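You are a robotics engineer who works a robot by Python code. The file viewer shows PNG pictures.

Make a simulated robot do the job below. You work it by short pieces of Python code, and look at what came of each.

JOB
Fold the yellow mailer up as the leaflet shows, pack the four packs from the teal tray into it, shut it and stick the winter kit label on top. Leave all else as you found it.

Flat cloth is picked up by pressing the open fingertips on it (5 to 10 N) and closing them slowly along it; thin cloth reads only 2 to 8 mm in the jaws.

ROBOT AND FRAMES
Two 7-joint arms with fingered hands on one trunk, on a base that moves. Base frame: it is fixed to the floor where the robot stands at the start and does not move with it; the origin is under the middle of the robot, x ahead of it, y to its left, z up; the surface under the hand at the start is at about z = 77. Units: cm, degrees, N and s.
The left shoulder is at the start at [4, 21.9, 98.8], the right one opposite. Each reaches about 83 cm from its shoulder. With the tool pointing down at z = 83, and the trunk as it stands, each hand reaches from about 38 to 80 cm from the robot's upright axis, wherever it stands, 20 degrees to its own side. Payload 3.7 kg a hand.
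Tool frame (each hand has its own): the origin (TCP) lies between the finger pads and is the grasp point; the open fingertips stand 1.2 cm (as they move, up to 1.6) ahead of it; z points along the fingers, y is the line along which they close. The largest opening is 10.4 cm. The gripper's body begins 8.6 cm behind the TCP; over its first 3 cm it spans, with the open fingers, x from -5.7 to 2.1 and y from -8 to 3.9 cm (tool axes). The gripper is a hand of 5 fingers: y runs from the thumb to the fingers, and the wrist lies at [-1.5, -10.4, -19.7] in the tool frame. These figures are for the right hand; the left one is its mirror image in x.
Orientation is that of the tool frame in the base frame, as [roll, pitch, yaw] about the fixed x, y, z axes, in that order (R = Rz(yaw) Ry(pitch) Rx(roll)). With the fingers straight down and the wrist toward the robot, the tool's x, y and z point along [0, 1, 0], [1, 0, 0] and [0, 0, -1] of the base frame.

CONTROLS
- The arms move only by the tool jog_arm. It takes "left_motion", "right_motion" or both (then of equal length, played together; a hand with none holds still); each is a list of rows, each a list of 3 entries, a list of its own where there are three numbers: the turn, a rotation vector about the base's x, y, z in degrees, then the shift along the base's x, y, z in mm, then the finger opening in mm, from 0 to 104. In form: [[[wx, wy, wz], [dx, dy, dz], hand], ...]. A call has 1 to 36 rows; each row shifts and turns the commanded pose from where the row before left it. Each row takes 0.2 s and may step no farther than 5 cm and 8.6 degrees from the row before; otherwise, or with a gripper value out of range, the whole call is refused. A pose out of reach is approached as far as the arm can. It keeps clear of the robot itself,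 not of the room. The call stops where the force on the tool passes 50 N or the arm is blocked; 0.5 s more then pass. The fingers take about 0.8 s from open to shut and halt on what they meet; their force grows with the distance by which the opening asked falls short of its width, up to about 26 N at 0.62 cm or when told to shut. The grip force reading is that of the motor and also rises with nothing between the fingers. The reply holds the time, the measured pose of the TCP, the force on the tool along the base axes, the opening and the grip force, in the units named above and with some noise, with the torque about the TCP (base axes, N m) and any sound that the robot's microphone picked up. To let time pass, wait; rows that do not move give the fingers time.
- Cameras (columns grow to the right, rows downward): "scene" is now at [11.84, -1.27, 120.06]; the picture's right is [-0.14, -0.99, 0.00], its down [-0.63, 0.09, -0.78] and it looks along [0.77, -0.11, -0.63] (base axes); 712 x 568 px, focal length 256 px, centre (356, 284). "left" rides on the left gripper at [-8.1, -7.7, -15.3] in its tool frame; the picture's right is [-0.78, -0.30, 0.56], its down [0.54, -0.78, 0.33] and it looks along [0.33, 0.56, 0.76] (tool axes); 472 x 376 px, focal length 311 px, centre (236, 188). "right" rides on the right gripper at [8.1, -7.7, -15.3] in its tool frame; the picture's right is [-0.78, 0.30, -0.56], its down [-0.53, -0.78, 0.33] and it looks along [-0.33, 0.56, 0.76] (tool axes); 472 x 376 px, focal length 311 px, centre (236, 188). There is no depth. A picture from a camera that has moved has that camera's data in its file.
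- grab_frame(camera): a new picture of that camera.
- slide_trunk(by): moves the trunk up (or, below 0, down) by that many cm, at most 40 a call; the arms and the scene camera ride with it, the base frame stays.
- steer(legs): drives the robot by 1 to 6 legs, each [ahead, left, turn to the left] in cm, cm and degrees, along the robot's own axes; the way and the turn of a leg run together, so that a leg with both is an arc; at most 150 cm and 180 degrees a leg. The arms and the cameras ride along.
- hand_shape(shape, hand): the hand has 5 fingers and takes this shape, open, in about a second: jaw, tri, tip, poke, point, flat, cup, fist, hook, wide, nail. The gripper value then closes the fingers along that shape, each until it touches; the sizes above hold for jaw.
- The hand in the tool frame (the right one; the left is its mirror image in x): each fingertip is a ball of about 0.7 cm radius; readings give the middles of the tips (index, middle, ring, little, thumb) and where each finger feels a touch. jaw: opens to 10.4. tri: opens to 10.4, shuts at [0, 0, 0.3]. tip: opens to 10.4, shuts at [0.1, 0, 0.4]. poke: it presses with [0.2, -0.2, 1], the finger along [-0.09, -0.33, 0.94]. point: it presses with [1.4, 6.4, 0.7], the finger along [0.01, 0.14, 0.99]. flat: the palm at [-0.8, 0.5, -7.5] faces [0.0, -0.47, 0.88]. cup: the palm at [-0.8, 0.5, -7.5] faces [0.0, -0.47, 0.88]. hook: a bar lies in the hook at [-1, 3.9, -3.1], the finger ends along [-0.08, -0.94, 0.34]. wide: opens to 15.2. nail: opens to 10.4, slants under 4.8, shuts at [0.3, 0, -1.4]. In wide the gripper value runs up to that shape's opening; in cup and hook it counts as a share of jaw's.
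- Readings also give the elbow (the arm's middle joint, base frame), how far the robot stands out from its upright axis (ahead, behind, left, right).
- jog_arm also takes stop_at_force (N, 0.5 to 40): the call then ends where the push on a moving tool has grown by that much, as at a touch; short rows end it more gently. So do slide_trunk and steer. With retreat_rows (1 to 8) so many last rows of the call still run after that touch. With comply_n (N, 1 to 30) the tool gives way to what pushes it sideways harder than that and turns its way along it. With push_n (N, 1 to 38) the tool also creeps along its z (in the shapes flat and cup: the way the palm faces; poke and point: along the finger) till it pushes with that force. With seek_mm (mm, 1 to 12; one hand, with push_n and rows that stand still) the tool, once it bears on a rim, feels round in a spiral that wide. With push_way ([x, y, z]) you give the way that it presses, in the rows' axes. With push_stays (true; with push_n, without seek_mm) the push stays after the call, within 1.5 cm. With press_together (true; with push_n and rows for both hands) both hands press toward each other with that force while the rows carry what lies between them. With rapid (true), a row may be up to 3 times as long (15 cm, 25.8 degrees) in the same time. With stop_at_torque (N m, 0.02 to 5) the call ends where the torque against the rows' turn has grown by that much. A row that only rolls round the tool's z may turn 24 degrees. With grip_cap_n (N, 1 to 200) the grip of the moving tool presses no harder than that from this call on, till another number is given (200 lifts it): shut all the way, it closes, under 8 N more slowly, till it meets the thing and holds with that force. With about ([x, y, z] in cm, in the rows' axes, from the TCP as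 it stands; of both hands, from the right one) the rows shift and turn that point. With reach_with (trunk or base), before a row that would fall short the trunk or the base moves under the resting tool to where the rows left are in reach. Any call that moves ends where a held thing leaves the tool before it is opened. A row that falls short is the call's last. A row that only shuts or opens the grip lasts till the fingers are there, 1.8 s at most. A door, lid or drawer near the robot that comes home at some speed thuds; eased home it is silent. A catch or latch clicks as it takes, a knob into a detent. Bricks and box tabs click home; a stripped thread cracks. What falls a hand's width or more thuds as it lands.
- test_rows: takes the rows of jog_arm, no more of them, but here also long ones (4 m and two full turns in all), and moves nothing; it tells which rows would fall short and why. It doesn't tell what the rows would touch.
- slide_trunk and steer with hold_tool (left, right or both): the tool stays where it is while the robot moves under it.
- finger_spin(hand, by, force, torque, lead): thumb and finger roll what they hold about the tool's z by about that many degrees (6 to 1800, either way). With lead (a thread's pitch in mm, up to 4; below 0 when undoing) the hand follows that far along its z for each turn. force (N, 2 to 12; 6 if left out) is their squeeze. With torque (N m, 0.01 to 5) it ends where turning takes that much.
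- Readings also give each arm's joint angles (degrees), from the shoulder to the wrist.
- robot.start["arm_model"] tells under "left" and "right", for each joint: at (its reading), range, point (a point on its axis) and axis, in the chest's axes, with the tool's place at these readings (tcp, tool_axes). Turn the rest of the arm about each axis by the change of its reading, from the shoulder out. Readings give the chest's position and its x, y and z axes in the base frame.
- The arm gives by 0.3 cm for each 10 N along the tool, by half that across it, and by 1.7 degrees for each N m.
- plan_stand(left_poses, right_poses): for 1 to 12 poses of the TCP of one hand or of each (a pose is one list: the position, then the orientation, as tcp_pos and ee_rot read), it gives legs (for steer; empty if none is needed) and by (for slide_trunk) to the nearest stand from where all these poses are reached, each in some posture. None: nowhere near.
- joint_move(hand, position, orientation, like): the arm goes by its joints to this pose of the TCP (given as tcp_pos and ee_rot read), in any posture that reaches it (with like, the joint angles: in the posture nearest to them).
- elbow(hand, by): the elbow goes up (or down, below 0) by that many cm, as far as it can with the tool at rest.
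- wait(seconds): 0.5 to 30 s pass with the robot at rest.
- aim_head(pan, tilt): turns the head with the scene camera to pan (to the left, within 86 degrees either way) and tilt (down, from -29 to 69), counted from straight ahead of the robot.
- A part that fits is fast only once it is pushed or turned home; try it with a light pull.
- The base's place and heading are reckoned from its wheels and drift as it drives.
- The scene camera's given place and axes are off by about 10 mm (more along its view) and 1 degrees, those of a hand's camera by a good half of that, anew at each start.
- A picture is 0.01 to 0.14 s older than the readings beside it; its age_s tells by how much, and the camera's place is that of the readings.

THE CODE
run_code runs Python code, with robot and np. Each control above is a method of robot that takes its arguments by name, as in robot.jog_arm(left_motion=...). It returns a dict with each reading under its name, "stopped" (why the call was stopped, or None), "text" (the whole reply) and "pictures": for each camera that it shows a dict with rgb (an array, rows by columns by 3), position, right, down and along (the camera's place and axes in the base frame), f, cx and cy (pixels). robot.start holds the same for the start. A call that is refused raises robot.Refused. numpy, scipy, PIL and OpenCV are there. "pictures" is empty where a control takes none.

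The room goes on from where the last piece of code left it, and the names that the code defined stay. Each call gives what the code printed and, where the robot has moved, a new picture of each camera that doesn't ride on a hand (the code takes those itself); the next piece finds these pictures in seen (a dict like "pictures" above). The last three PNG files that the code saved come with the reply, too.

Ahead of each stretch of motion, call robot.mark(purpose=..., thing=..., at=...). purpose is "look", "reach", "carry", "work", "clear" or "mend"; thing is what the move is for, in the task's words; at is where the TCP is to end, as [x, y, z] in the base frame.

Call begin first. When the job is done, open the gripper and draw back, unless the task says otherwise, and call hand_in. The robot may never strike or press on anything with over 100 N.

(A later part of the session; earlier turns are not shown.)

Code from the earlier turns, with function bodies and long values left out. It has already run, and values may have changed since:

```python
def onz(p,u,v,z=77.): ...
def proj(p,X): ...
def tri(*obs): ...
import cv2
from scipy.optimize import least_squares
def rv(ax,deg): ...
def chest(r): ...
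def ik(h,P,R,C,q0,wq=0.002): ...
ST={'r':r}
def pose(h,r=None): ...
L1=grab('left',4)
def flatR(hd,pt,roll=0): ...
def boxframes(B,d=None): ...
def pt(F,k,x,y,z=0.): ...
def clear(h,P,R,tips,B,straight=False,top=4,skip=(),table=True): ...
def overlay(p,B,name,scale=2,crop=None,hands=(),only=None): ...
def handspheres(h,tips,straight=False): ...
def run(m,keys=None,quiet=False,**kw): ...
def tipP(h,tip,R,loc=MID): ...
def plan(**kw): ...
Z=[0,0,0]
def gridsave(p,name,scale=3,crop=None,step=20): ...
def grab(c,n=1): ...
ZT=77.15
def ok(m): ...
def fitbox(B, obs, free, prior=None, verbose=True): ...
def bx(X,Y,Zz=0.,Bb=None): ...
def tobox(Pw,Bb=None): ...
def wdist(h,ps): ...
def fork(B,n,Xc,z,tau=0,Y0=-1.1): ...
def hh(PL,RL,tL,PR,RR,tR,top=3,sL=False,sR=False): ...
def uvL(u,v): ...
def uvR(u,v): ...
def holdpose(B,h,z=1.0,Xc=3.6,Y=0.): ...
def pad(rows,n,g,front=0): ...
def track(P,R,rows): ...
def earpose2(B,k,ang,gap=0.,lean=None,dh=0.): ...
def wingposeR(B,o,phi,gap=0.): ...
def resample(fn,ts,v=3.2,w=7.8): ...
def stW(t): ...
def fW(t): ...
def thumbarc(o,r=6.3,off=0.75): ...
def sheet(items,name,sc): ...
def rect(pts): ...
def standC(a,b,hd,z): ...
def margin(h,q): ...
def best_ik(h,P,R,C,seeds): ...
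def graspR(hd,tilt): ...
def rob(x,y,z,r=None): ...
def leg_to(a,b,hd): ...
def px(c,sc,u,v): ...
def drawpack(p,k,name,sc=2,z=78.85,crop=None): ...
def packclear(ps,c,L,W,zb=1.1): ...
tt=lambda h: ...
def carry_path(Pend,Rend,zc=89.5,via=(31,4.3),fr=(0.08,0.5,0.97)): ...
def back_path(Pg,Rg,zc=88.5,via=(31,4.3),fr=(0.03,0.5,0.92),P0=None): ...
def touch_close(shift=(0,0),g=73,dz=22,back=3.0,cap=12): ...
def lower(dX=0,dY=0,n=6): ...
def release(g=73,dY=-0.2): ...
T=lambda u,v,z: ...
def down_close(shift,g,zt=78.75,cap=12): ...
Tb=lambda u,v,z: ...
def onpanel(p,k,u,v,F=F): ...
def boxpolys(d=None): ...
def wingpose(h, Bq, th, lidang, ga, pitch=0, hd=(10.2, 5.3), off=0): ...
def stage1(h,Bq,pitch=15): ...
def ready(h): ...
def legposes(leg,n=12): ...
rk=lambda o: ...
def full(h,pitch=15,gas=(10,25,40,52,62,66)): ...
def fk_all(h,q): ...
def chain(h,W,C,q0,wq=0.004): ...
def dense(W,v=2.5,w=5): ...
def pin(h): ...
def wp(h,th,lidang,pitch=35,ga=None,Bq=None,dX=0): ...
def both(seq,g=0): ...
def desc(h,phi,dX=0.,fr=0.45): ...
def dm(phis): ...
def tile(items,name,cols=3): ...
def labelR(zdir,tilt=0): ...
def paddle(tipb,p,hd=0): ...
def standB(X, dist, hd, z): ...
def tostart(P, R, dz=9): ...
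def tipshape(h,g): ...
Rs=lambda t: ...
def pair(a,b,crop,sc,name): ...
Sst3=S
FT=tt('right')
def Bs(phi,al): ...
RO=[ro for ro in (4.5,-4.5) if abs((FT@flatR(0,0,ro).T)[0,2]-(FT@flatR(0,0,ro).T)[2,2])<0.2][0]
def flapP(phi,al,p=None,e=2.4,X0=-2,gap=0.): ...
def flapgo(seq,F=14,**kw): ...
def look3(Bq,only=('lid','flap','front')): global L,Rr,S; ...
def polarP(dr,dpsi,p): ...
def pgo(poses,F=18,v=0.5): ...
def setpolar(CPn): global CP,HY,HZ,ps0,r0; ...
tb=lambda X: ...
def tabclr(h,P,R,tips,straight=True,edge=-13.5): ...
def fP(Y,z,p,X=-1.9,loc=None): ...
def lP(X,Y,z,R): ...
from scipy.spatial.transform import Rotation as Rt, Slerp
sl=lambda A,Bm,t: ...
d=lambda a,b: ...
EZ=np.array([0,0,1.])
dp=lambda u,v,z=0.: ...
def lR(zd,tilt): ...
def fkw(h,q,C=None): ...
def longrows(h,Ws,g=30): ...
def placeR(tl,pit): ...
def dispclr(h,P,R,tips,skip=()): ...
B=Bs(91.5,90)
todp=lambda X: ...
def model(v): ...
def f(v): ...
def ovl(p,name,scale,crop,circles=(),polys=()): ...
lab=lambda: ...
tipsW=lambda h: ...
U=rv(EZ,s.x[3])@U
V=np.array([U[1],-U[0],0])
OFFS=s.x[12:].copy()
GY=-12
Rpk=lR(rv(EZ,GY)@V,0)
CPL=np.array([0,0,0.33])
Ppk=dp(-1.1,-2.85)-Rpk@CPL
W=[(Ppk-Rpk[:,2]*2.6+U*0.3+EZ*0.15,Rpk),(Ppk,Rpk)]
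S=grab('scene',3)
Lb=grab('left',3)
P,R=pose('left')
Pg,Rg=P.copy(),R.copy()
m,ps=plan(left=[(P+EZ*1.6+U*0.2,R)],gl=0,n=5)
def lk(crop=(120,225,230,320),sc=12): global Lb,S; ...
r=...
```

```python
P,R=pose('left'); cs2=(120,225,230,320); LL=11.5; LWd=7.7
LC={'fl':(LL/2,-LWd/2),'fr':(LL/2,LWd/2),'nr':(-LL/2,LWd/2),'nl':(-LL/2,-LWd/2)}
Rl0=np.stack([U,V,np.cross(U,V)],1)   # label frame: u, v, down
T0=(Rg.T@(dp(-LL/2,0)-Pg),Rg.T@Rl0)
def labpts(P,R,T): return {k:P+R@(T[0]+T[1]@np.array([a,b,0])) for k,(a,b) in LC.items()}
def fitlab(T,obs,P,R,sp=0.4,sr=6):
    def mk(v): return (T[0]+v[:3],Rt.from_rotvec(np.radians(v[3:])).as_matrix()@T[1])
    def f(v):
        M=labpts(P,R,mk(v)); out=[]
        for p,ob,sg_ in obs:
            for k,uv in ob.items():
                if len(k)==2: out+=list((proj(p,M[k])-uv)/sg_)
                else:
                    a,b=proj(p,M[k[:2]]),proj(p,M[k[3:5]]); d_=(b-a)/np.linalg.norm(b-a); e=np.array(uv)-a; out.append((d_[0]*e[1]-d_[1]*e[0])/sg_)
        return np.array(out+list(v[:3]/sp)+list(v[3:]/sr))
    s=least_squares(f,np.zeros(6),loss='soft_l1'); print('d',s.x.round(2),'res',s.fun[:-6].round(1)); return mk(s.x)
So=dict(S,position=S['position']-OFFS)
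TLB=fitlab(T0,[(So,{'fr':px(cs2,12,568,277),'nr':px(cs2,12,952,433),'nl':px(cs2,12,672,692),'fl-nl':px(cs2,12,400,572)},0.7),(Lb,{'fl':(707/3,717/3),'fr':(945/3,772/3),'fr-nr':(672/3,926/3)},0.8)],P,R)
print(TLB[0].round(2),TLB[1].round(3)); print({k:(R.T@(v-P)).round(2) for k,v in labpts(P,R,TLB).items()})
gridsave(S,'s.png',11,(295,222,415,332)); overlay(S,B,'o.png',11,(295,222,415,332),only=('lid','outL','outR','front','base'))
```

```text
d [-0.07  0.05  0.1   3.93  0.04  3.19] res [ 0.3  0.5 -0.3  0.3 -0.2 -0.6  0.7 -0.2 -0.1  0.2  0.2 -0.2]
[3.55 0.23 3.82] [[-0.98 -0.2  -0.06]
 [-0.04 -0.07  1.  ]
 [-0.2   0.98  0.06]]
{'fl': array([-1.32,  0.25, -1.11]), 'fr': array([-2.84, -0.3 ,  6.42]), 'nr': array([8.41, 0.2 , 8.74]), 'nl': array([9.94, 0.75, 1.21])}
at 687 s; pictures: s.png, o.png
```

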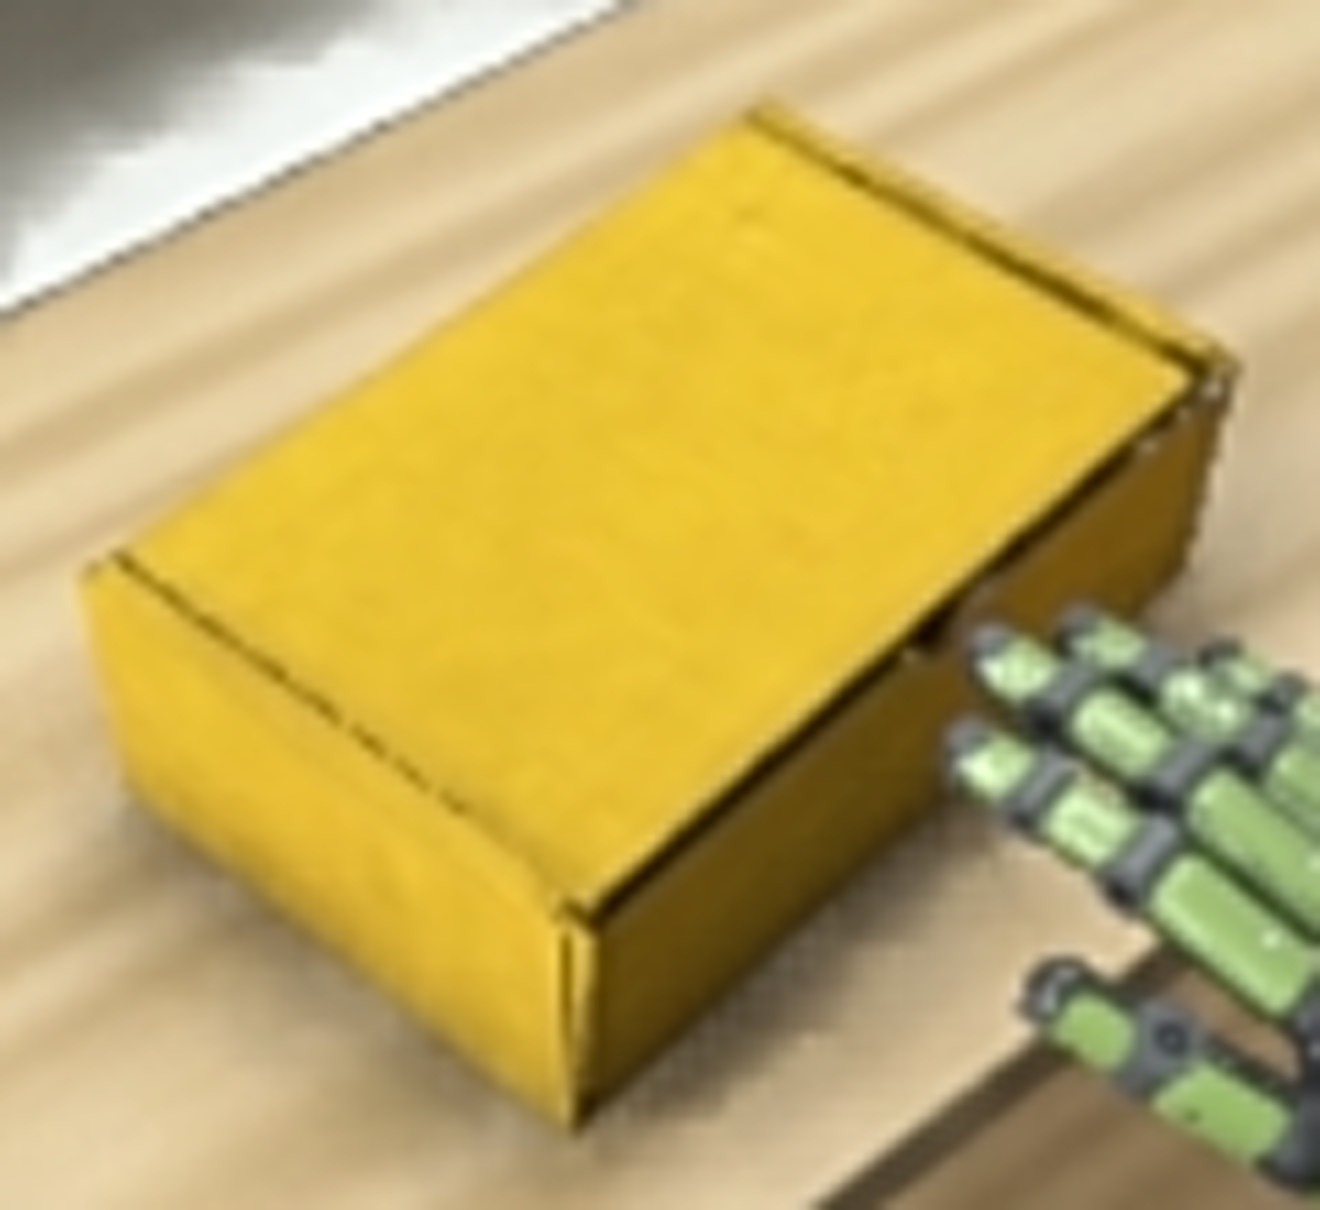

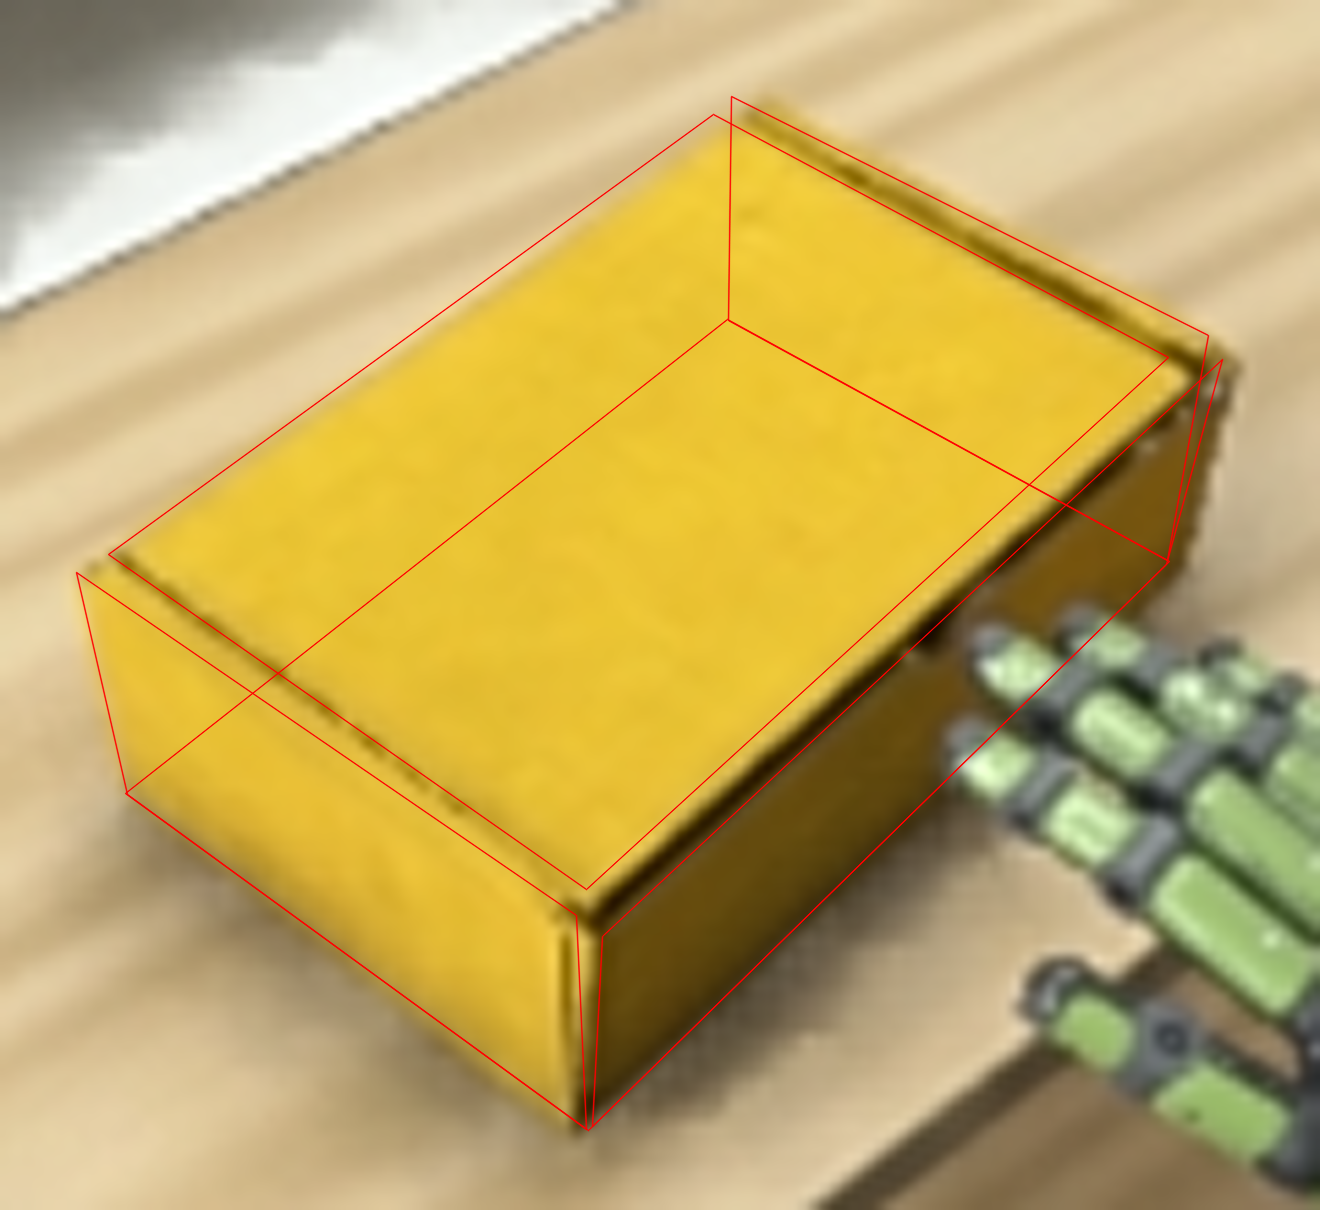

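```python
cb=(295,222,415,332); q=lambda u,v:px(cb,11,u,v)
F=boxframes(B); print([tobox(pt(F,'lid',a,b)).round(1) for a,b in ((-11.05,0),(11.05,0),(11.05,14.9))])
sx=1 if tobox(pt(F,'lid',11,0))[0]>0 else -1
ob={('lid',-sx*11.05,0,-0.14):q(115,555),('lid',sx*11.05,0,-0.14):q(745,117),('lid',sx*11.05,15.1,-0.14):q(1193,378),('lid',-sx*11.05,15.1,-0.14):q(588,912),('base',-12.05,-7.9,-0.1):q(575,1130),('base',-12.05,7.9,-0.1):q(125,793),('base',12.05,-7.9,-0.1):q(1185,570)}
B=fitbox(B,[(S,ob)],['x','y','yaw','lid','back']); print(B)
F=boxframes(B); print([tobox(pt(F,'lid',a,b,-0.14)).round(2) for a,b in ((0,0),(0,15))])
gridsave(L1,'a.png',12,(380,30,472,150))
```

```text
[array([-11.1,   7.7,   8. ]), array([11.1,  7.7,  8. ]), array([11.1, -7.2,  7.6])]
{'x': 62.49, 'y': -4.58, 'yaw': -74.88, 'lid': 89.1, 'back': 93.45} res [0.3 0.5 0.6 0.  0.1 0.3 0.4 0.3 0.1 0.7 0.3 0.5 0.2 0.3]
{'x': 62.49, 'y': -4.58, 'z': 77.22, 'yaw': -74.88, 'tx': 0, 'ty': 0, 'back': 93.45, 'lid': 89.1, 'front': 86.03, 'efR': 90, 'ebL': 90, 'efL': 90, 'outL': 90, 'spL': 90, 'inL': 90, 'ebR': 90, 'outR': 90, 'spR': 90, 'inR': 90, 'wR': 90, 'wL': 90, 'flap': 90}
[array([-0.  ,  7.31,  8.13]), array([-0.  , -7.67,  7.46])]
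at 687 s; pictures: a.png
```

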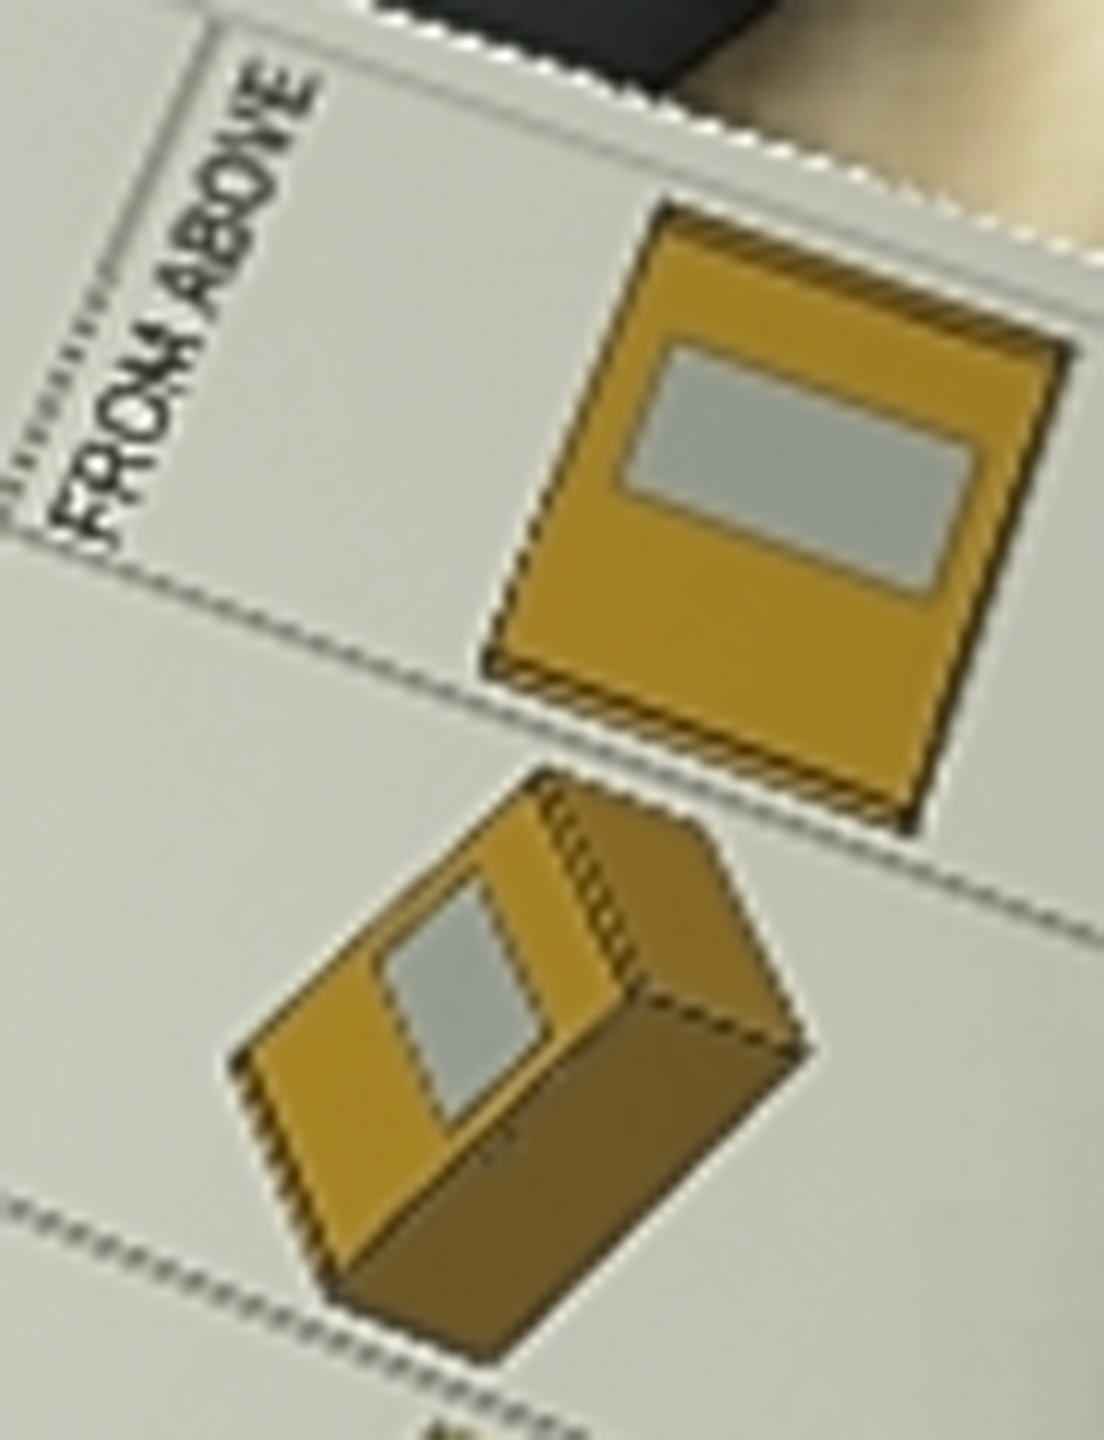

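```python
Hm=cv2.getPerspectiveTransform(np.float32([(663,203),(1073,348),(912,832),(483,670)]),np.float32([(12.05,7.85),(12.05,-7.85),(-12.05,-7.85),(-12.05,7.85)]))
lc=cv2.perspectiveTransform(np.float32([[(672,337),(980,447),(925,603),(617,487)]]),Hm)[0]; print(lc.round(2),lc.mean(0))
TX,TY=2.0,-0.15; SL=np.degrees(np.arctan2(8.13-7.46,15.0)); lidz=lambda Y:7.46+(Y+7.67)*(8.13-7.46)/15.0
def labelpose(th,h=0.,dx=0.,dy=0.,T=None):
    T=T or TLB
    Rb=rv([1,0,0],SL)@rv([0,1,0],th)@np.array([[0,1,0],[1,0,0],[0,0,-1.]])
    Rw=rv(EZ,B['yaw'])@Rb; edge=bx(TX+LWd/2+dx,TY+dy,lidz(TY+dy)+h); cen=edge-Rw[:,1]*LWd/2
    R=Rw@T[1].T; return cen-R@T[0],R
C=chest(ST['r'])
KN=[((-0.3,3.3,-3.0),0.9),((1,3.2,-2.6),0.9),((2.6,3.2,-3.1),0.9),((4,2.3,-4.3),0.9),((-0.2,2.0,-0.9),0.8),((0,2.3,-7.4),1.7),((2,2.3,-7.4),1.7),((4,2.0,-7.6),1.6)]
for th in (22,26,30,34):
    P_,R_=labelpose(th); k=[tobox(P_+R_@np.array(c_)) for c_,r_ in KN]
    print(th,tobox(P_).round(1),'knuckles',[round(float(a[2]-lidz(a[1])-r_),1) for a,(c_,r_) in zip(k,KN)],clear('left',P_,R_,tt('left'),B,top=2,table=False),ik('left',P_,R_,C,np.array([60,20,-50,70,65,-78,165.]),0.004)[0].round(),wdist('left',[(P_,R_)]))
MIDr=np.array([-1.09,10.5,-1.93]); q0r=np.array(ST['r']['right_joint angles'])
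def pinP(X,Y,z,p=-40,hd=90,ro=-8): return tipP('right',bx(X,Y,z),flatR(B['yaw']+hd,p,RO+ro),MIDr)
for hd in (70,80,90,105):
  for p in (-30,-40):
    for ro in (-10,10):
        P_,R_=pinP(4.9,-0.5,9.0,p,hd,ro); q_,e,ea=ik('right',P_,R_,C,q0r,0.004)
        print(hd,p,ro,[tobox(P_+R_@t).round(1).tolist() for t in FT[[0,2,3,4]]],q_.round(),round(e+ea,1),wdist('right',[(P_,R_)]))
```

```text
[[ 5.89  5.8 ]
 [ 5.92 -5.85]
 [-1.99 -5.78]
 [-1.86  5.74]] [ 1.99 -0.02]
22 [-0.4  4.  10.8] knuckles [0.2, 0.3, 0.7, 2.2, 0.6, 2.2, 2.4, 3.1] [(0.3, 'lid', 'idx'), (1.8, 'back', 'idx')] [ 62.  18. -51.  70.  64. -80. 168.] [52.]
26 [-0.2  4.  11.2] knuckles [0.9, 1.0, 1.4, 3.0, 1.1, 3.1, 3.4, 4.1] [(0.9, 'lid', 'idx'), (2.3, 'back', 'idx')] [ 65.  16. -52.  66.  64. -83. 169.] [53.]
30 [ 0.   3.9 11.6] knuckles [1.6, 1.7, 2.2, 3.8, 1.7, 4.1, 4.4, 5.1] [(1.6, 'lid', 'idx'), (2.8, 'back', 'idx')] [ 68.  13. -53.  61.  65. -87. 168.] [55.]
34 [ 0.3  3.9 12. ] knuckles [2.3, 2.4, 2.9, 4.6, 2.2, 5.0, 5.3, 6.1] [(2.2, 'lid', 'idx'), (3.3, 'back', 'idx')] [ 71.  10. -54.  56.  65. -90. 168.] [56.]
70 -30 -10 [[2.5, -1.0, 9.0], [6.8, -1.9, 9.7], [8.1, -4.4, 11.2], [-1.6, -3.6, 11.5]] [ 61.  30. -65.  95.  46. -71.  26.] 0.0 [44.]
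70 -30 10 [[2.5, -0.6, 9.7], [6.6, -2.2, 9.0], [7.8, -5.1, 9.9], [-1.1, -2.8, 13.0]] [ 59.  31. -61.  94.  54. -67.  37.] 0.0 [45.]
70 -40 -10 [[2.5, -0.9, 9.2], [6.8, -1.7, 9.8], [8.2, -4.0, 11.7], [-1.4, -3.1, 12.3]] [ 66.  24. -63.  87.  53. -82.  21.] 0.0 [47.]
70 -40 10 [[2.6, -0.4, 9.8], [6.6, -2.2, 9.2], [7.9, -4.9, 10.5], [-0.9, -2.1, 13.6]] [ 63.  25. -59.  86.  60. -80.  34.] 0.0 [48.]
80 -30 -10 [[2.6, -1.4, 9.0], [7.0, -1.5, 9.7], [8.7, -3.8, 11.2], [-1.0, -4.6, 11.5]] [ 62.  32. -65.  91.  56. -66.  11.] 0.0 [46.]
80 -30 10 [[2.6, -1.0, 9.7], [6.9, -1.9, 9.0], [8.6, -4.5, 9.9], [-0.7, -3.8, 13.0]] [ 59.  32. -59.  88.  64. -65.  20.] 0.0 [47.]
80 -40 -10 [[2.6, -1.3, 9.2], [7.0, -1.4, 9.8], [8.8, -3.4, 11.7], [-0.9, -4.1, 12.3]] [ 66.  26. -62.  84.  59. -79.   7.] 0.0 [48.]
80 -40 10 [[2.6, -0.9, 9.8], [6.9, -1.9, 9.2], [8.6, -4.3, 10.5], [-0.5, -3.1, 13.6]] [ 64.  25. -57.  81.  65. -79.  18.] 0.0 [49.]
90 -30 -10 [[2.8, -1.8, 9.0], [7.1, -1.1, 9.7], [9.2, -3.1, 11.2], [-0.2, -5.6, 11.5]] [ 113.   20. -146.   85.  -45.   14.  158.] 0.1 [48.]
90 -30 10 [[2.7, -1.4, 9.7], [7.1, -1.5, 9.0], [9.2, -3.8, 9.9], [-0.0, -4.7, 13.0]] [ 58.  30. -54.  81.  72. -68.   1.] 0.0 [49.]
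90 -40 -10 [[2.8, -1.7, 9.2], [7.1, -1.0, 9.8], [9.2, -2.7, 11.7], [-0.2, -5.1, 12.3]] [ 66.  26. -60.  78.  64. -78.  -9.] 0.0 [50.]
90 -40 10 [[2.7, -1.2, 9.8], [7.1, -1.5, 9.2], [9.2, -3.6, 10.5], [-0.0, -4.0, 13.6]] [ 64.  24. -53.  74.  70. -81.   2.] 0.0 [51.]
105 -30 -10 [[3.2, -2.3, 9.0], [7.2, -0.5, 9.7], [9.8, -1.9, 11.2], [1.3, -6.7, 11.5]] [ 105.   24. -136.   72.  -30.   30.  123.] 0.0 [52.]
105 -30 10 [[3.0, -1.9, 9.7], [7.3, -0.9, 9.0], [9.9, -2.6, 9.9], [1.3, -5.8, 13.0]] [  94.   29. -116.   65.  -43.   46.  142.] 0.0 [54.]
105 -40 -10 [[3.2, -2.2, 9.2], [7.2, -0.4, 9.8], [9.6, -1.5, 11.7], [1.2, -6.2, 12.3]] [  96.   26. -112.   67.  -66.   51.  145.] 0.0 [53.]
105 -40 10 [[3.0, -1.8, 9.8], [7.3, -0.9, 9.2], [9.9, -2.4, 10.5], [1.1, -5.1, 13.6]] [ 65.  19. -47.  60.  71. -87. -22.] 0.0 [55.]
at 687 s; pictures: none, as the robot has not moved
```

```python
TX,TY=2.0,-0.1; TH=26
IDXr=np.array([1.27,9.71,-2.48]); print(tt('right'))
def pinI(X,Y,z,p=-32,hd=78,ro=-8): return tipP('right',bx(X,Y,z),flatR(B['yaw']+hd,p,RO+ro),IDXr)
P,R=pose('left'); Ph,Rh=labelpose(TH,h=2.0)
Wl=[(P+EZ*4.5-U*0.5,R),(bx(-29,27,18.5),sl(R,Rh,0.3)),(bx(-17,13,18.5),sl(R,Rh,0.65)),(bx(-5.5,5.5,16),sl(R,Rh,0.95)),(Ph,Rh)]
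Wr=[pinI(-2.5,-12.8,11.5,4,86,-3),pinI(2.5,-10,15,-16,82,-6),pinI(7.0,-4.0,14.0)]
m,ps=plan(left=Wl,right=Wr,gl=0,gr=104,v=2.8,w=6); print(len(ps['left']),ok(m),wdist('left',ps['left']),wdist('right',ps['right']))
for i in list(range(0,len(ps['left']),2))+[-1]:
    (Pa,Ra),(Pb,Rb)=ps['left'][i],ps['right'][i]; Lp=np.array([tobox(v) for v in labpts(Pa,Ra,TLB).values()])
    print(tobox(Pa).round(1),'label X max %.1f Y max %.1f zmin %.1f'%(Lp[:,0].max(),Lp[:,1].max(),Lp[:,2].min()),dispclr('left',Pa,Ra,tt('left'),skip=('label',))[:1],clear('left',Pa,Ra,tt('left'),B,top=1,table=False),clear('right',Pb,Rb,tt('right'),B,True,top=1,table=False))
```

```text
[[ 1.27  9.71 -2.48]
 [-1.08 10.71 -2.01]
 [-3.34  9.8  -2.38]
 [-5.5   7.47 -3.6 ]
 [ 3.99  5.56 -4.64]]
21 True [58. 57. 56. 54. 52. 50. 48. 47. 46. 45. 44. 43. 43. 43. 44. 45. 46. 48. 49. 51. 53.] [43. 42. 40. 39. 38. 37. 37. 36. 36. 36. 36. 36. 36. 37. 37. 38. 40. 41. 43. 44. 46.]
[-36.9  37.9  12.2] label X max -27.4 Y max 41.3 zmin 11.5 [(1.8, 'bar', 'idx')] [(38.3, 'outL', 'idxtip')] [(3.1, 'front', 'midtip')]
[-35.8  36.   15.6] label X max -26.5 Y max 39.4 zmin 14.8 [(4.2, 'block', 'idx')] [(36.7, 'outL', 'idxtip')] [(3.7, 'front', 'midtip')]
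[-32.4  31.4  17.8] label X max -23.3 Y max 34.6 zmin 16.8 [(6.5, 'block', 'idx')] [(31.6, 'outL', 'idxtip')] [(4.2, 'front', 'midtip')]
[-28.7  26.6  18.5] label X max -20.0 Y max 29.6 zmin 17.1 [(7.5, 'block', 'idx')] [(26.2, 'outL', 'idxtip')] [(4.5, 'front', 'midtip')]
[-25.4  22.3  18.5] label X max -17.0 Y max 25.1 zmin 16.7 [(8.5, 'block', 'idx')] [(21.2, 'outL', 'idxtip')] [(4.8, 'front', 'midtip')]
[-22.   18.   18.5] label X max -13.9 Y max 20.5 zmin 16.3 [(11.5, 'block', 'idx')] [(16.4, 'outL', 'idxtip')] [(5.6, 'front', 'midtip')]
[-18.2  14.   18.5] label X max -10.5 Y max 16.4 zmin 15.9 [(15.2, 'block', 'idx')] [(12.3, 'outL', 'idxtip')] [(6.2, 'front', 'midtip')]
[-14.1  10.6  18.2] label X max -6.8 Y max 12.8 zmin 15.3 [(15.2, 'table', 'idx')] [(9.0, 'outL', 'idx')] [(6.4, 'front', 'midtip')]
[-9.6  7.4 17.2] label X max -2.8 Y max 9.3 zmin 13.9 [(14.4, 'table', 'idx')] [(6.5, 'outL', 'idx')] [(6.2, 'front', 'midtip')]
[-4.9  5.3 15.8] label X max 1.4 Y max 7.0 zmin 12.2 [(13.1, 'table', 'idx')] [(5.4, 'lid', 'idx')] [(6.0, 'inR', 'ringtip')]
[-0.2  4.  13.2] label X max 5.9 Y max 5.6 zmin 9.5 [(10.6, 'table', 'idx')] [(2.9, 'lid', 'idx')] [(5.0, 'inR', 'midtip')]
[-0.2  4.  13.2] label X max 5.9 Y max 5.6 zmin 9.5 [(10.6, 'table', 'idx')] [(2.9, 'lid', 'idx')] [(5.0, 'inR', 'midtip')]
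at 687 s; pictures: scene
```

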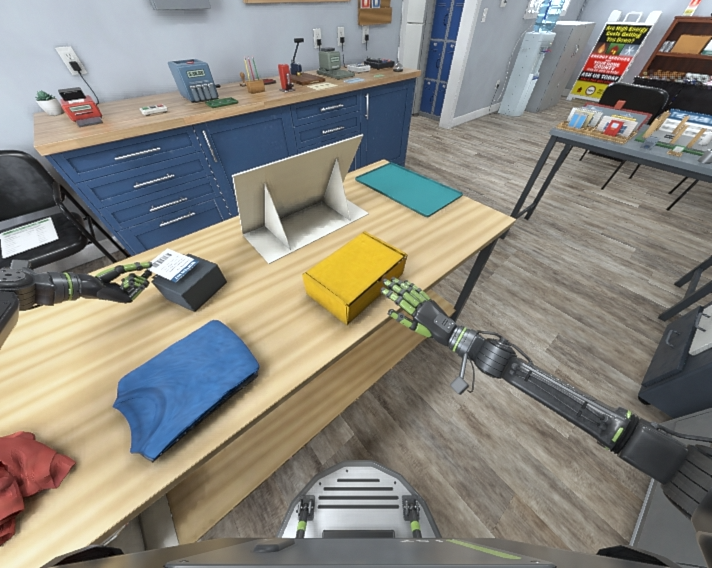

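```python
TLc=tobox(tri((S,233,175),(Sst3,244.5,206.5),(Lb,1078/3,1128/3))[0]); print('stand top-left ~',tobox(tri((S,233,175),(Sst3,244.5,206.5))[0]).round(1),'base',tobox(onz(S,268,262,z=ZT)).round(1),tobox(onz(Lb,1047/3,650/3,z=ZT)).round(1))
def labclr(h,P,R,tips,Pa,Ra,T=None,straight=True,top=2):
    T=T or TLB; c,rad,nm=handspheres(h,tips,straight); q=((c@R.T+P-Pa)@Ra-T[0])@T[1]
    d_=np.linalg.norm(np.maximum(np.abs(q)-[LL/2,LWd/2,0],0),axis=1)-rad; return [(round(float(d_[i]),1),nm[i]) for i in np.argsort(d_)[:top]]
mn=min(min(hh(*a,tt('left'),*b,tt('right'),1,False,True)[0][0],labclr('right',*b,tt('right'),*a)[0][0]) for a,b in zip(ps['left'],ps['right'])); print('min gap',mn)
Pp=labelpose(TH); Pq=pinI(4.9,-0.3,9.02); print(hh(*Pp,tt('left'),*Pq,tt('right'),2,False,True),labclr('right',*Pq,tt('right'),*Pp,top=5),clear('right',*Pq,tt('right'),B,True,2,table=False))
if mn>2 and ok(m):
    robot.mark(purpose='carry',thing='winter kit label',at=Ph.round(1).tolist())
    r=run(m); print(r['left_fingertips'])
    S=grab('scene',3); Lb=grab('left',3); Rr=grab('right',3); P,R=pose('left'); LP=list(labpts(P,R,TLB).values())
    tgt=[bx(TX+a*LWd/2,TY+b*LL/2,lidz(TY+b*LL/2)) for a,b in ((-1,-1),(1,-1),(1,1),(-1,1))]
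    F=boxframes(B); lidp=[pt(F,'lid',a,b,-0.14) for a,b in ((-11.05,0),(11.05,0),(11.05,15.1),(-11.05,15.1))]
    ovl(S,'s.png',11,cb,[],[LP,tgt,lidp]); ovl(Lb,'l.png',3,(0,0,472,376),[],[LP,tgt,lidp]); ovl(Rr,'r.png',3,(0,0,472,376),[],[LP,tgt,lidp])
```

```text
stand top-left ~ [-10.6  31.   26. ] base [-11.5  26.7  -0.1] [-8.6 44.9 -0.1]
min gap 3.6
[(5.5, 'idxtip', 'idxtip'), (5.6, 'thtip', 'idxtip')] [(-0.0, 'idxtip'), (0.7, 'thtip'), (0.7, 'idx'), (1.0, 'midtip'), (1.4, 'mid')] [(0.2, 'lid', 'midtip'), (1.4, 'inR', 'ringtip')]
time: 692.6 | left_tcp_pos: [66.15, -3.38, 90.54] | left_ee_rot: [-119.9, -5.5, -173.8] | left_ft_force: [-0.3, -1.0, -0.3] | left_moment: [-0.02, 0.0, 0.0] | left_gripper_width: 0.54 | left_finger_force: 12.4 | left_touch: [[-0.11, 0.32, 0.22], -, -, -, [-0.08, 0.24, 0.23]] | left_joint angles: [61.9, 12.3, -41.7, 68.2, 56.8, -91.0, 167.1] | right_tcp_pos: [50.63, -14.99, 89.47] | right_ee_rot: [-176.1, 2.8, 95.1] | right_ft_force: [-0.3, 0.3, 0.3] | right_moment: [0.02, 0.01, -0.02] | right_gripper_width: 0.0 | right_finger_force: 0.0 | right_joint angles: [103.6, 38.2, -116.0, 90.5, 88.9, -40.9, 15.9] | left joints allow a turn about the tool's z of: [360.0, -60.0] | right joints allow a turn about the tool's z of: [160.0, -90.0] | robot x, y, heading: [11.21, 28.43, -32.8] | chest position: [11.34, 28.17, 113.07] | stops so far: 1, the hardest at 53 N
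[[-0.1, 0.7, 0.19], [0.87, -0.17, -5.89], [2.43, -0.34, -6.56], [3.69, -0.61, -7.0], [0.04, -0.3, 0.08]]
at 693 s; pictures: scene, s.png, l.png, r.png
```

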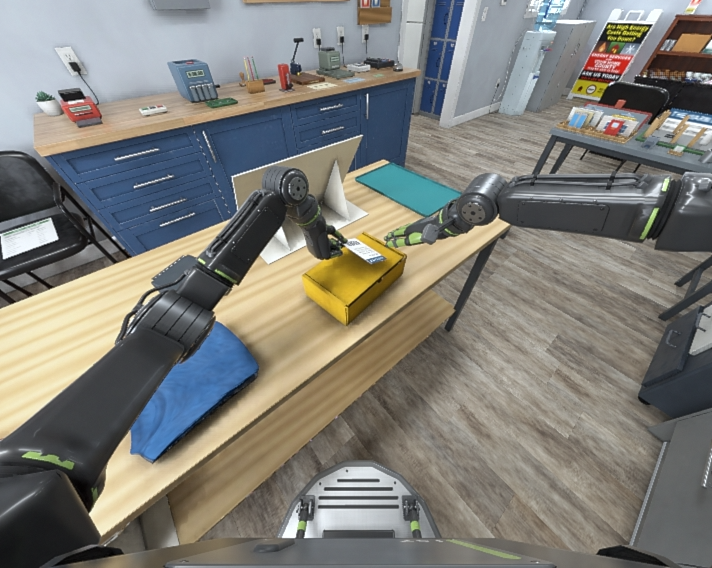

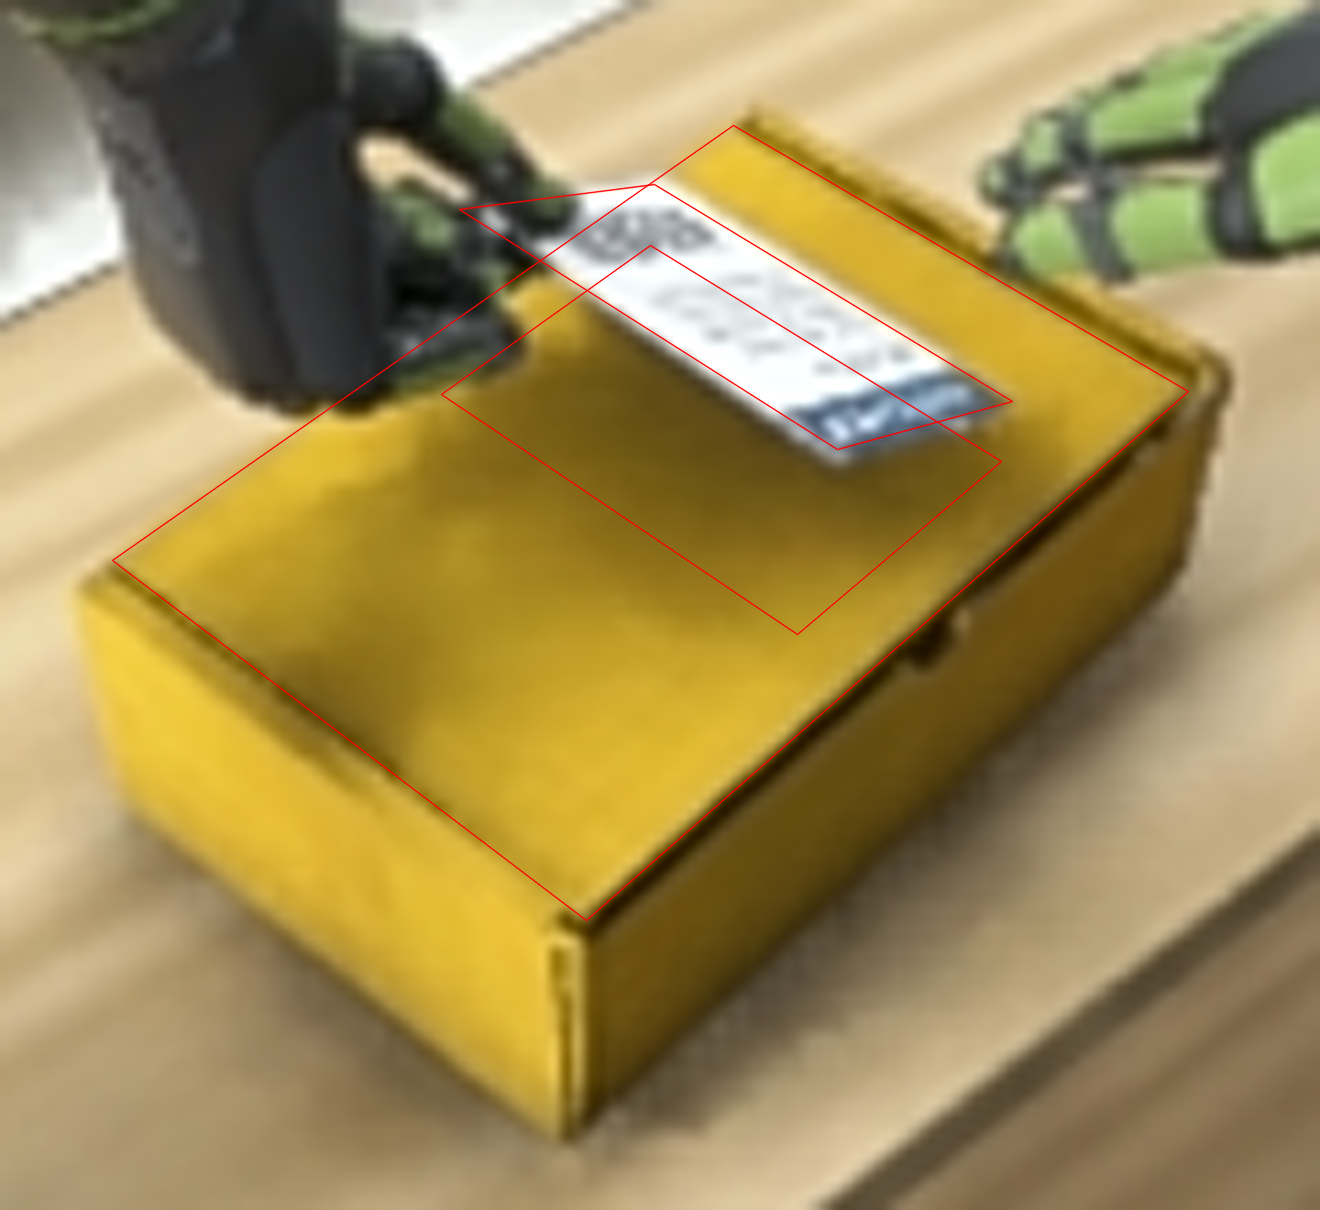

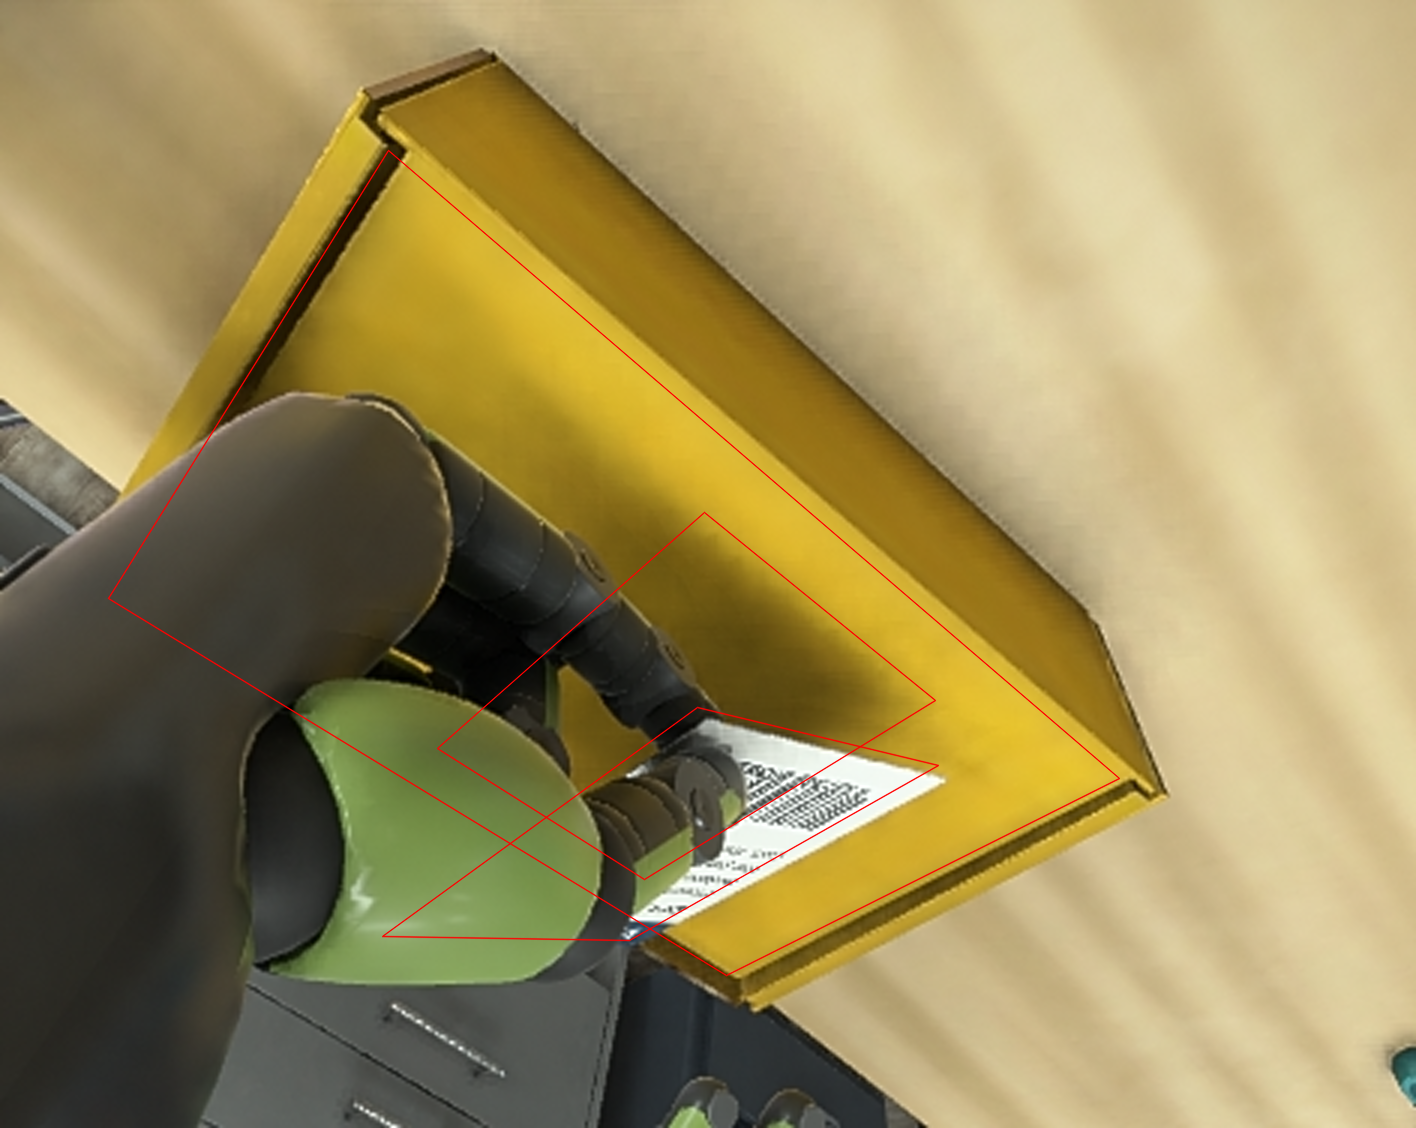

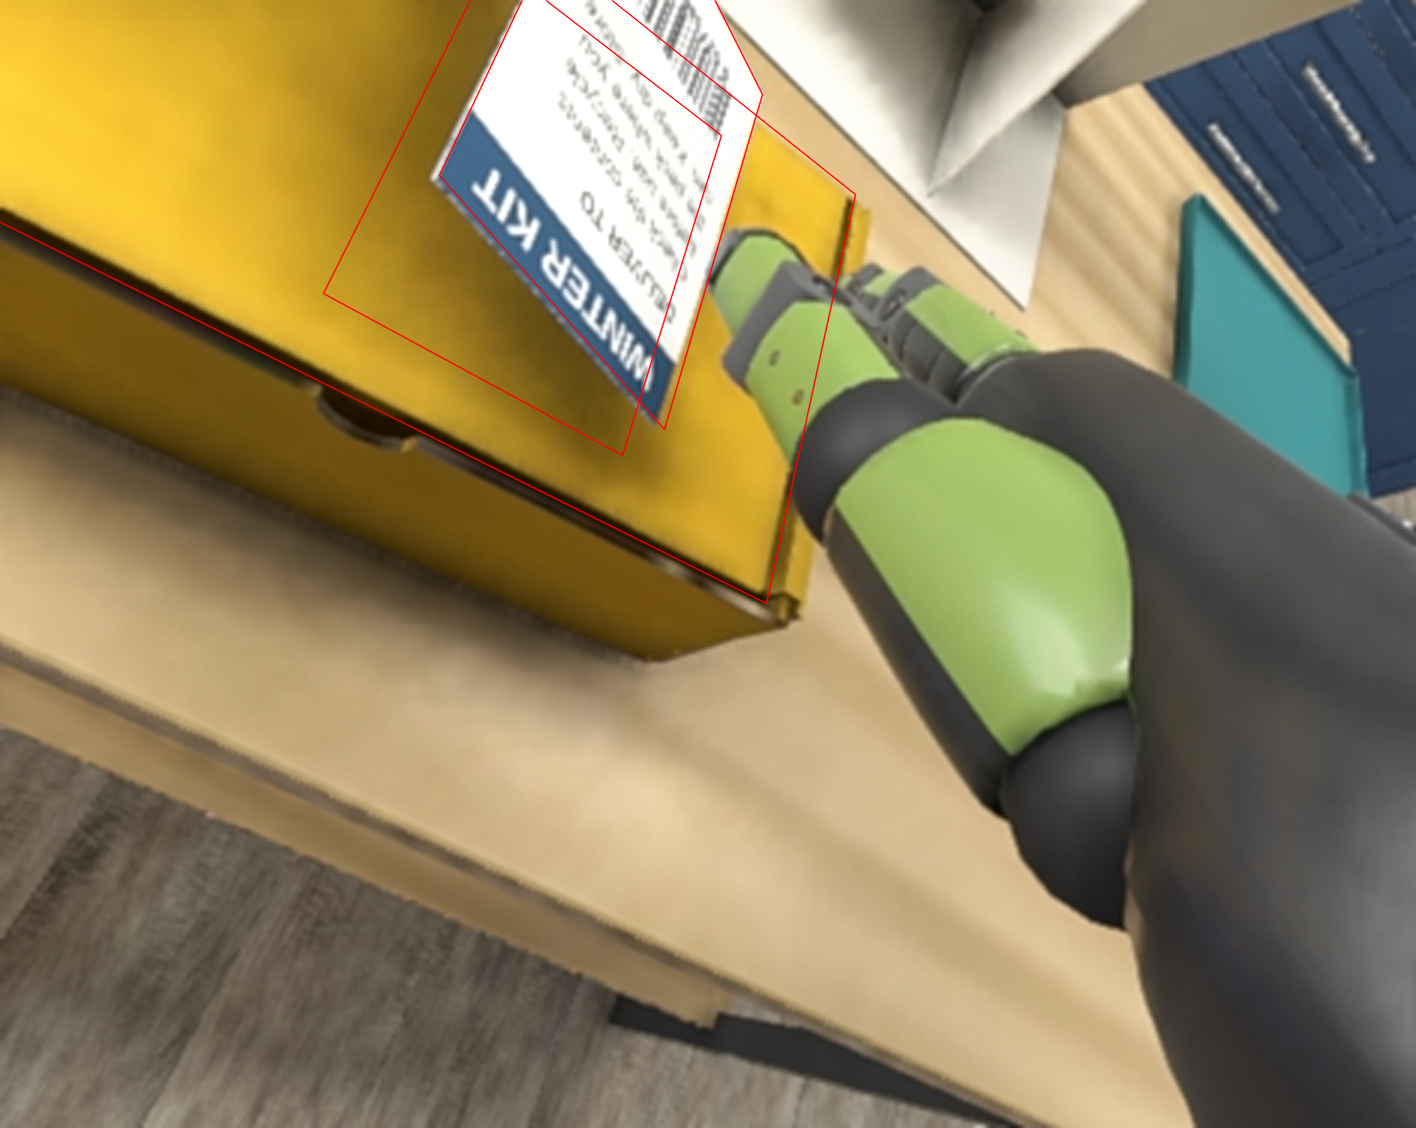

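```python
def lidpts(B):
    F=boxframes(B); return dict(BL=pt(F,'lid',-11.0,0,-0.14),BR=pt(F,'lid',11.0,0,-0.14),FR=pt(F,'lid',11.0,15.05,-0.14),FL=pt(F,'lid',-11.0,15.05,-0.14))
def relfit(obs,Tw0,sp=0.6,sr=6):
    # label pose in the world, each camera with a small own offset, tied by the lid's corners
    Ld=lidpts(B); n=len(obs)
    def mk(v): return (Tw0[0]+v[:3],Rt.from_rotvec(np.radians(v[3:6])).as_matrix()@Tw0[1])
    def f(v):
        M=dict(labpts(np.zeros(3),np.eye(3),mk(v)),**Ld); out=[]
        for j,(p,ob,sg_) in enumerate(obs):
            off=v[6+3*j:9+3*j]
            for k,uv in ob.items():
                if len(k)==2: out+=list((proj(p,M[k]+off)-uv)/sg_)
                else:
                    a,b=proj(p,M[k[:2]]+off),proj(p,M[k[3:5]]+off); d_=(b-a)/np.linalg.norm(b-a); e=np.array(uv)-a; out.append((d_[0]*e[1]-d_[1]*e[0])/sg_)
        return np.array(out+list(v[:3]/sp)+list(v[3:6]/sr)+list(v[6:]/0.3))
    s=least_squares(f,np.zeros(6+3*n),loss='soft_l1'); print('offs',s.x[6:].round(2),'res',s.fun[:-6-3*n].round(1)); Tw=mk(s.x)
    for k,v in labpts(np.zeros(3),np.eye(3),Tw).items(): a=tobox(v); print(k,a.round(2),'over lid %.2f'%(a[2]-lidz(a[1])))
    return Tw,s.x[6:].reshape(-1,3)
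t3=lambda d:{k:(u/3,v/3) for k,(u,v) in d.items()}; t11=lambda d:{k:px(cb,11,u,v) for k,(u,v) in d.items()}
P,R=pose('left')
Tw,offs=relfit([(S,t11({'nl':(840,466),'nr':(1008,405),'fr':(660,180),'BL':(110,562),'BR':(742,125),'FR':(1188,387),'FL':(582,920)}),0.6),
 (Lb,t3({'fl':(707,717),'fr':(947,779),'fr-nr':(672,926),'BL':(408,150),'BR':(1131,780),'FR':(738,977)}),0.8),
 (Rr,t3({'nl':(431,179),'nr':(660,428),'fr':(762,93),'fl-nl':(518,0),'fl-fr':(713,0),'FR':(765,597),'BR':(848,197),'FL-FR':(0,210)}),0.8)],(P+R@TLB[0],R@TLB[1]))
TL2=(R.T@(Tw[0]-P),R.T@Tw[1]); Pp=labelpose(TH,T=TL2); print(tobox(P).round(2),tobox(Pp[0]).round(2),np.degrees(Rt.from_matrix(Pp[1]@R.T).as_rotvec())@rv(EZ,B['yaw']))
Pb,Rb=pose('right'); print([proj(Rr,Pb+Rb@t)*3 for t in tt('right')[[0,4]]],[proj(Lb,Pb+Rb@t+offs[1])*3 for t in tt('right')[[0,1,4]]],[(proj(S,Pb+Rb@t+offs[0])-cb[:2])*11 for t in tt('right')[[0,1,4]]])
```

```text
offs [-0.08  0.06  0.05  0.31 -0.18  0.08  0.31 -0.04 -0.3 ] res [-0.4 -0.9  1.1  0.1 -0.3  0.2  0.4 -0.3 -1.6  0.3 -0.3  0.7  0.6 -0.1 -0.7 -0.1  0.6 -0.3 -0.2 -0.1  0.6  1.1  0.  -0.7 -0.4 -0.1 -0.1 -0.2  0.2
  0.5  0.4  0.1  0.3 -0.8 -0.7  1.2 -1.1 -0.9]
fl [-1.17  5.17 13.64] over lid 5.61
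fr [ 5.8   5.29 10.37] over lid 2.33
nr [ 5.68 -6.19  9.71] over lid 2.18
nl [-1.29 -6.31 12.98] over lid 5.46
[-0.2   3.85 13.32] [-0.09  4.17 11.11] [-0.73  0.82  0.6 ]
[array([849.59, 318.03]), array([762.62, 301.9 ])] [array([ 707.16, 1100.12]), array([ 794.15, 1115.99]), array([ 490.43, 1187.16])] [array([1006.47,  193.88]), array([1050.87,  149.05]), array([1044.85,  251.48])]
at 693 s; pictures: none, as the robot has not moved
```

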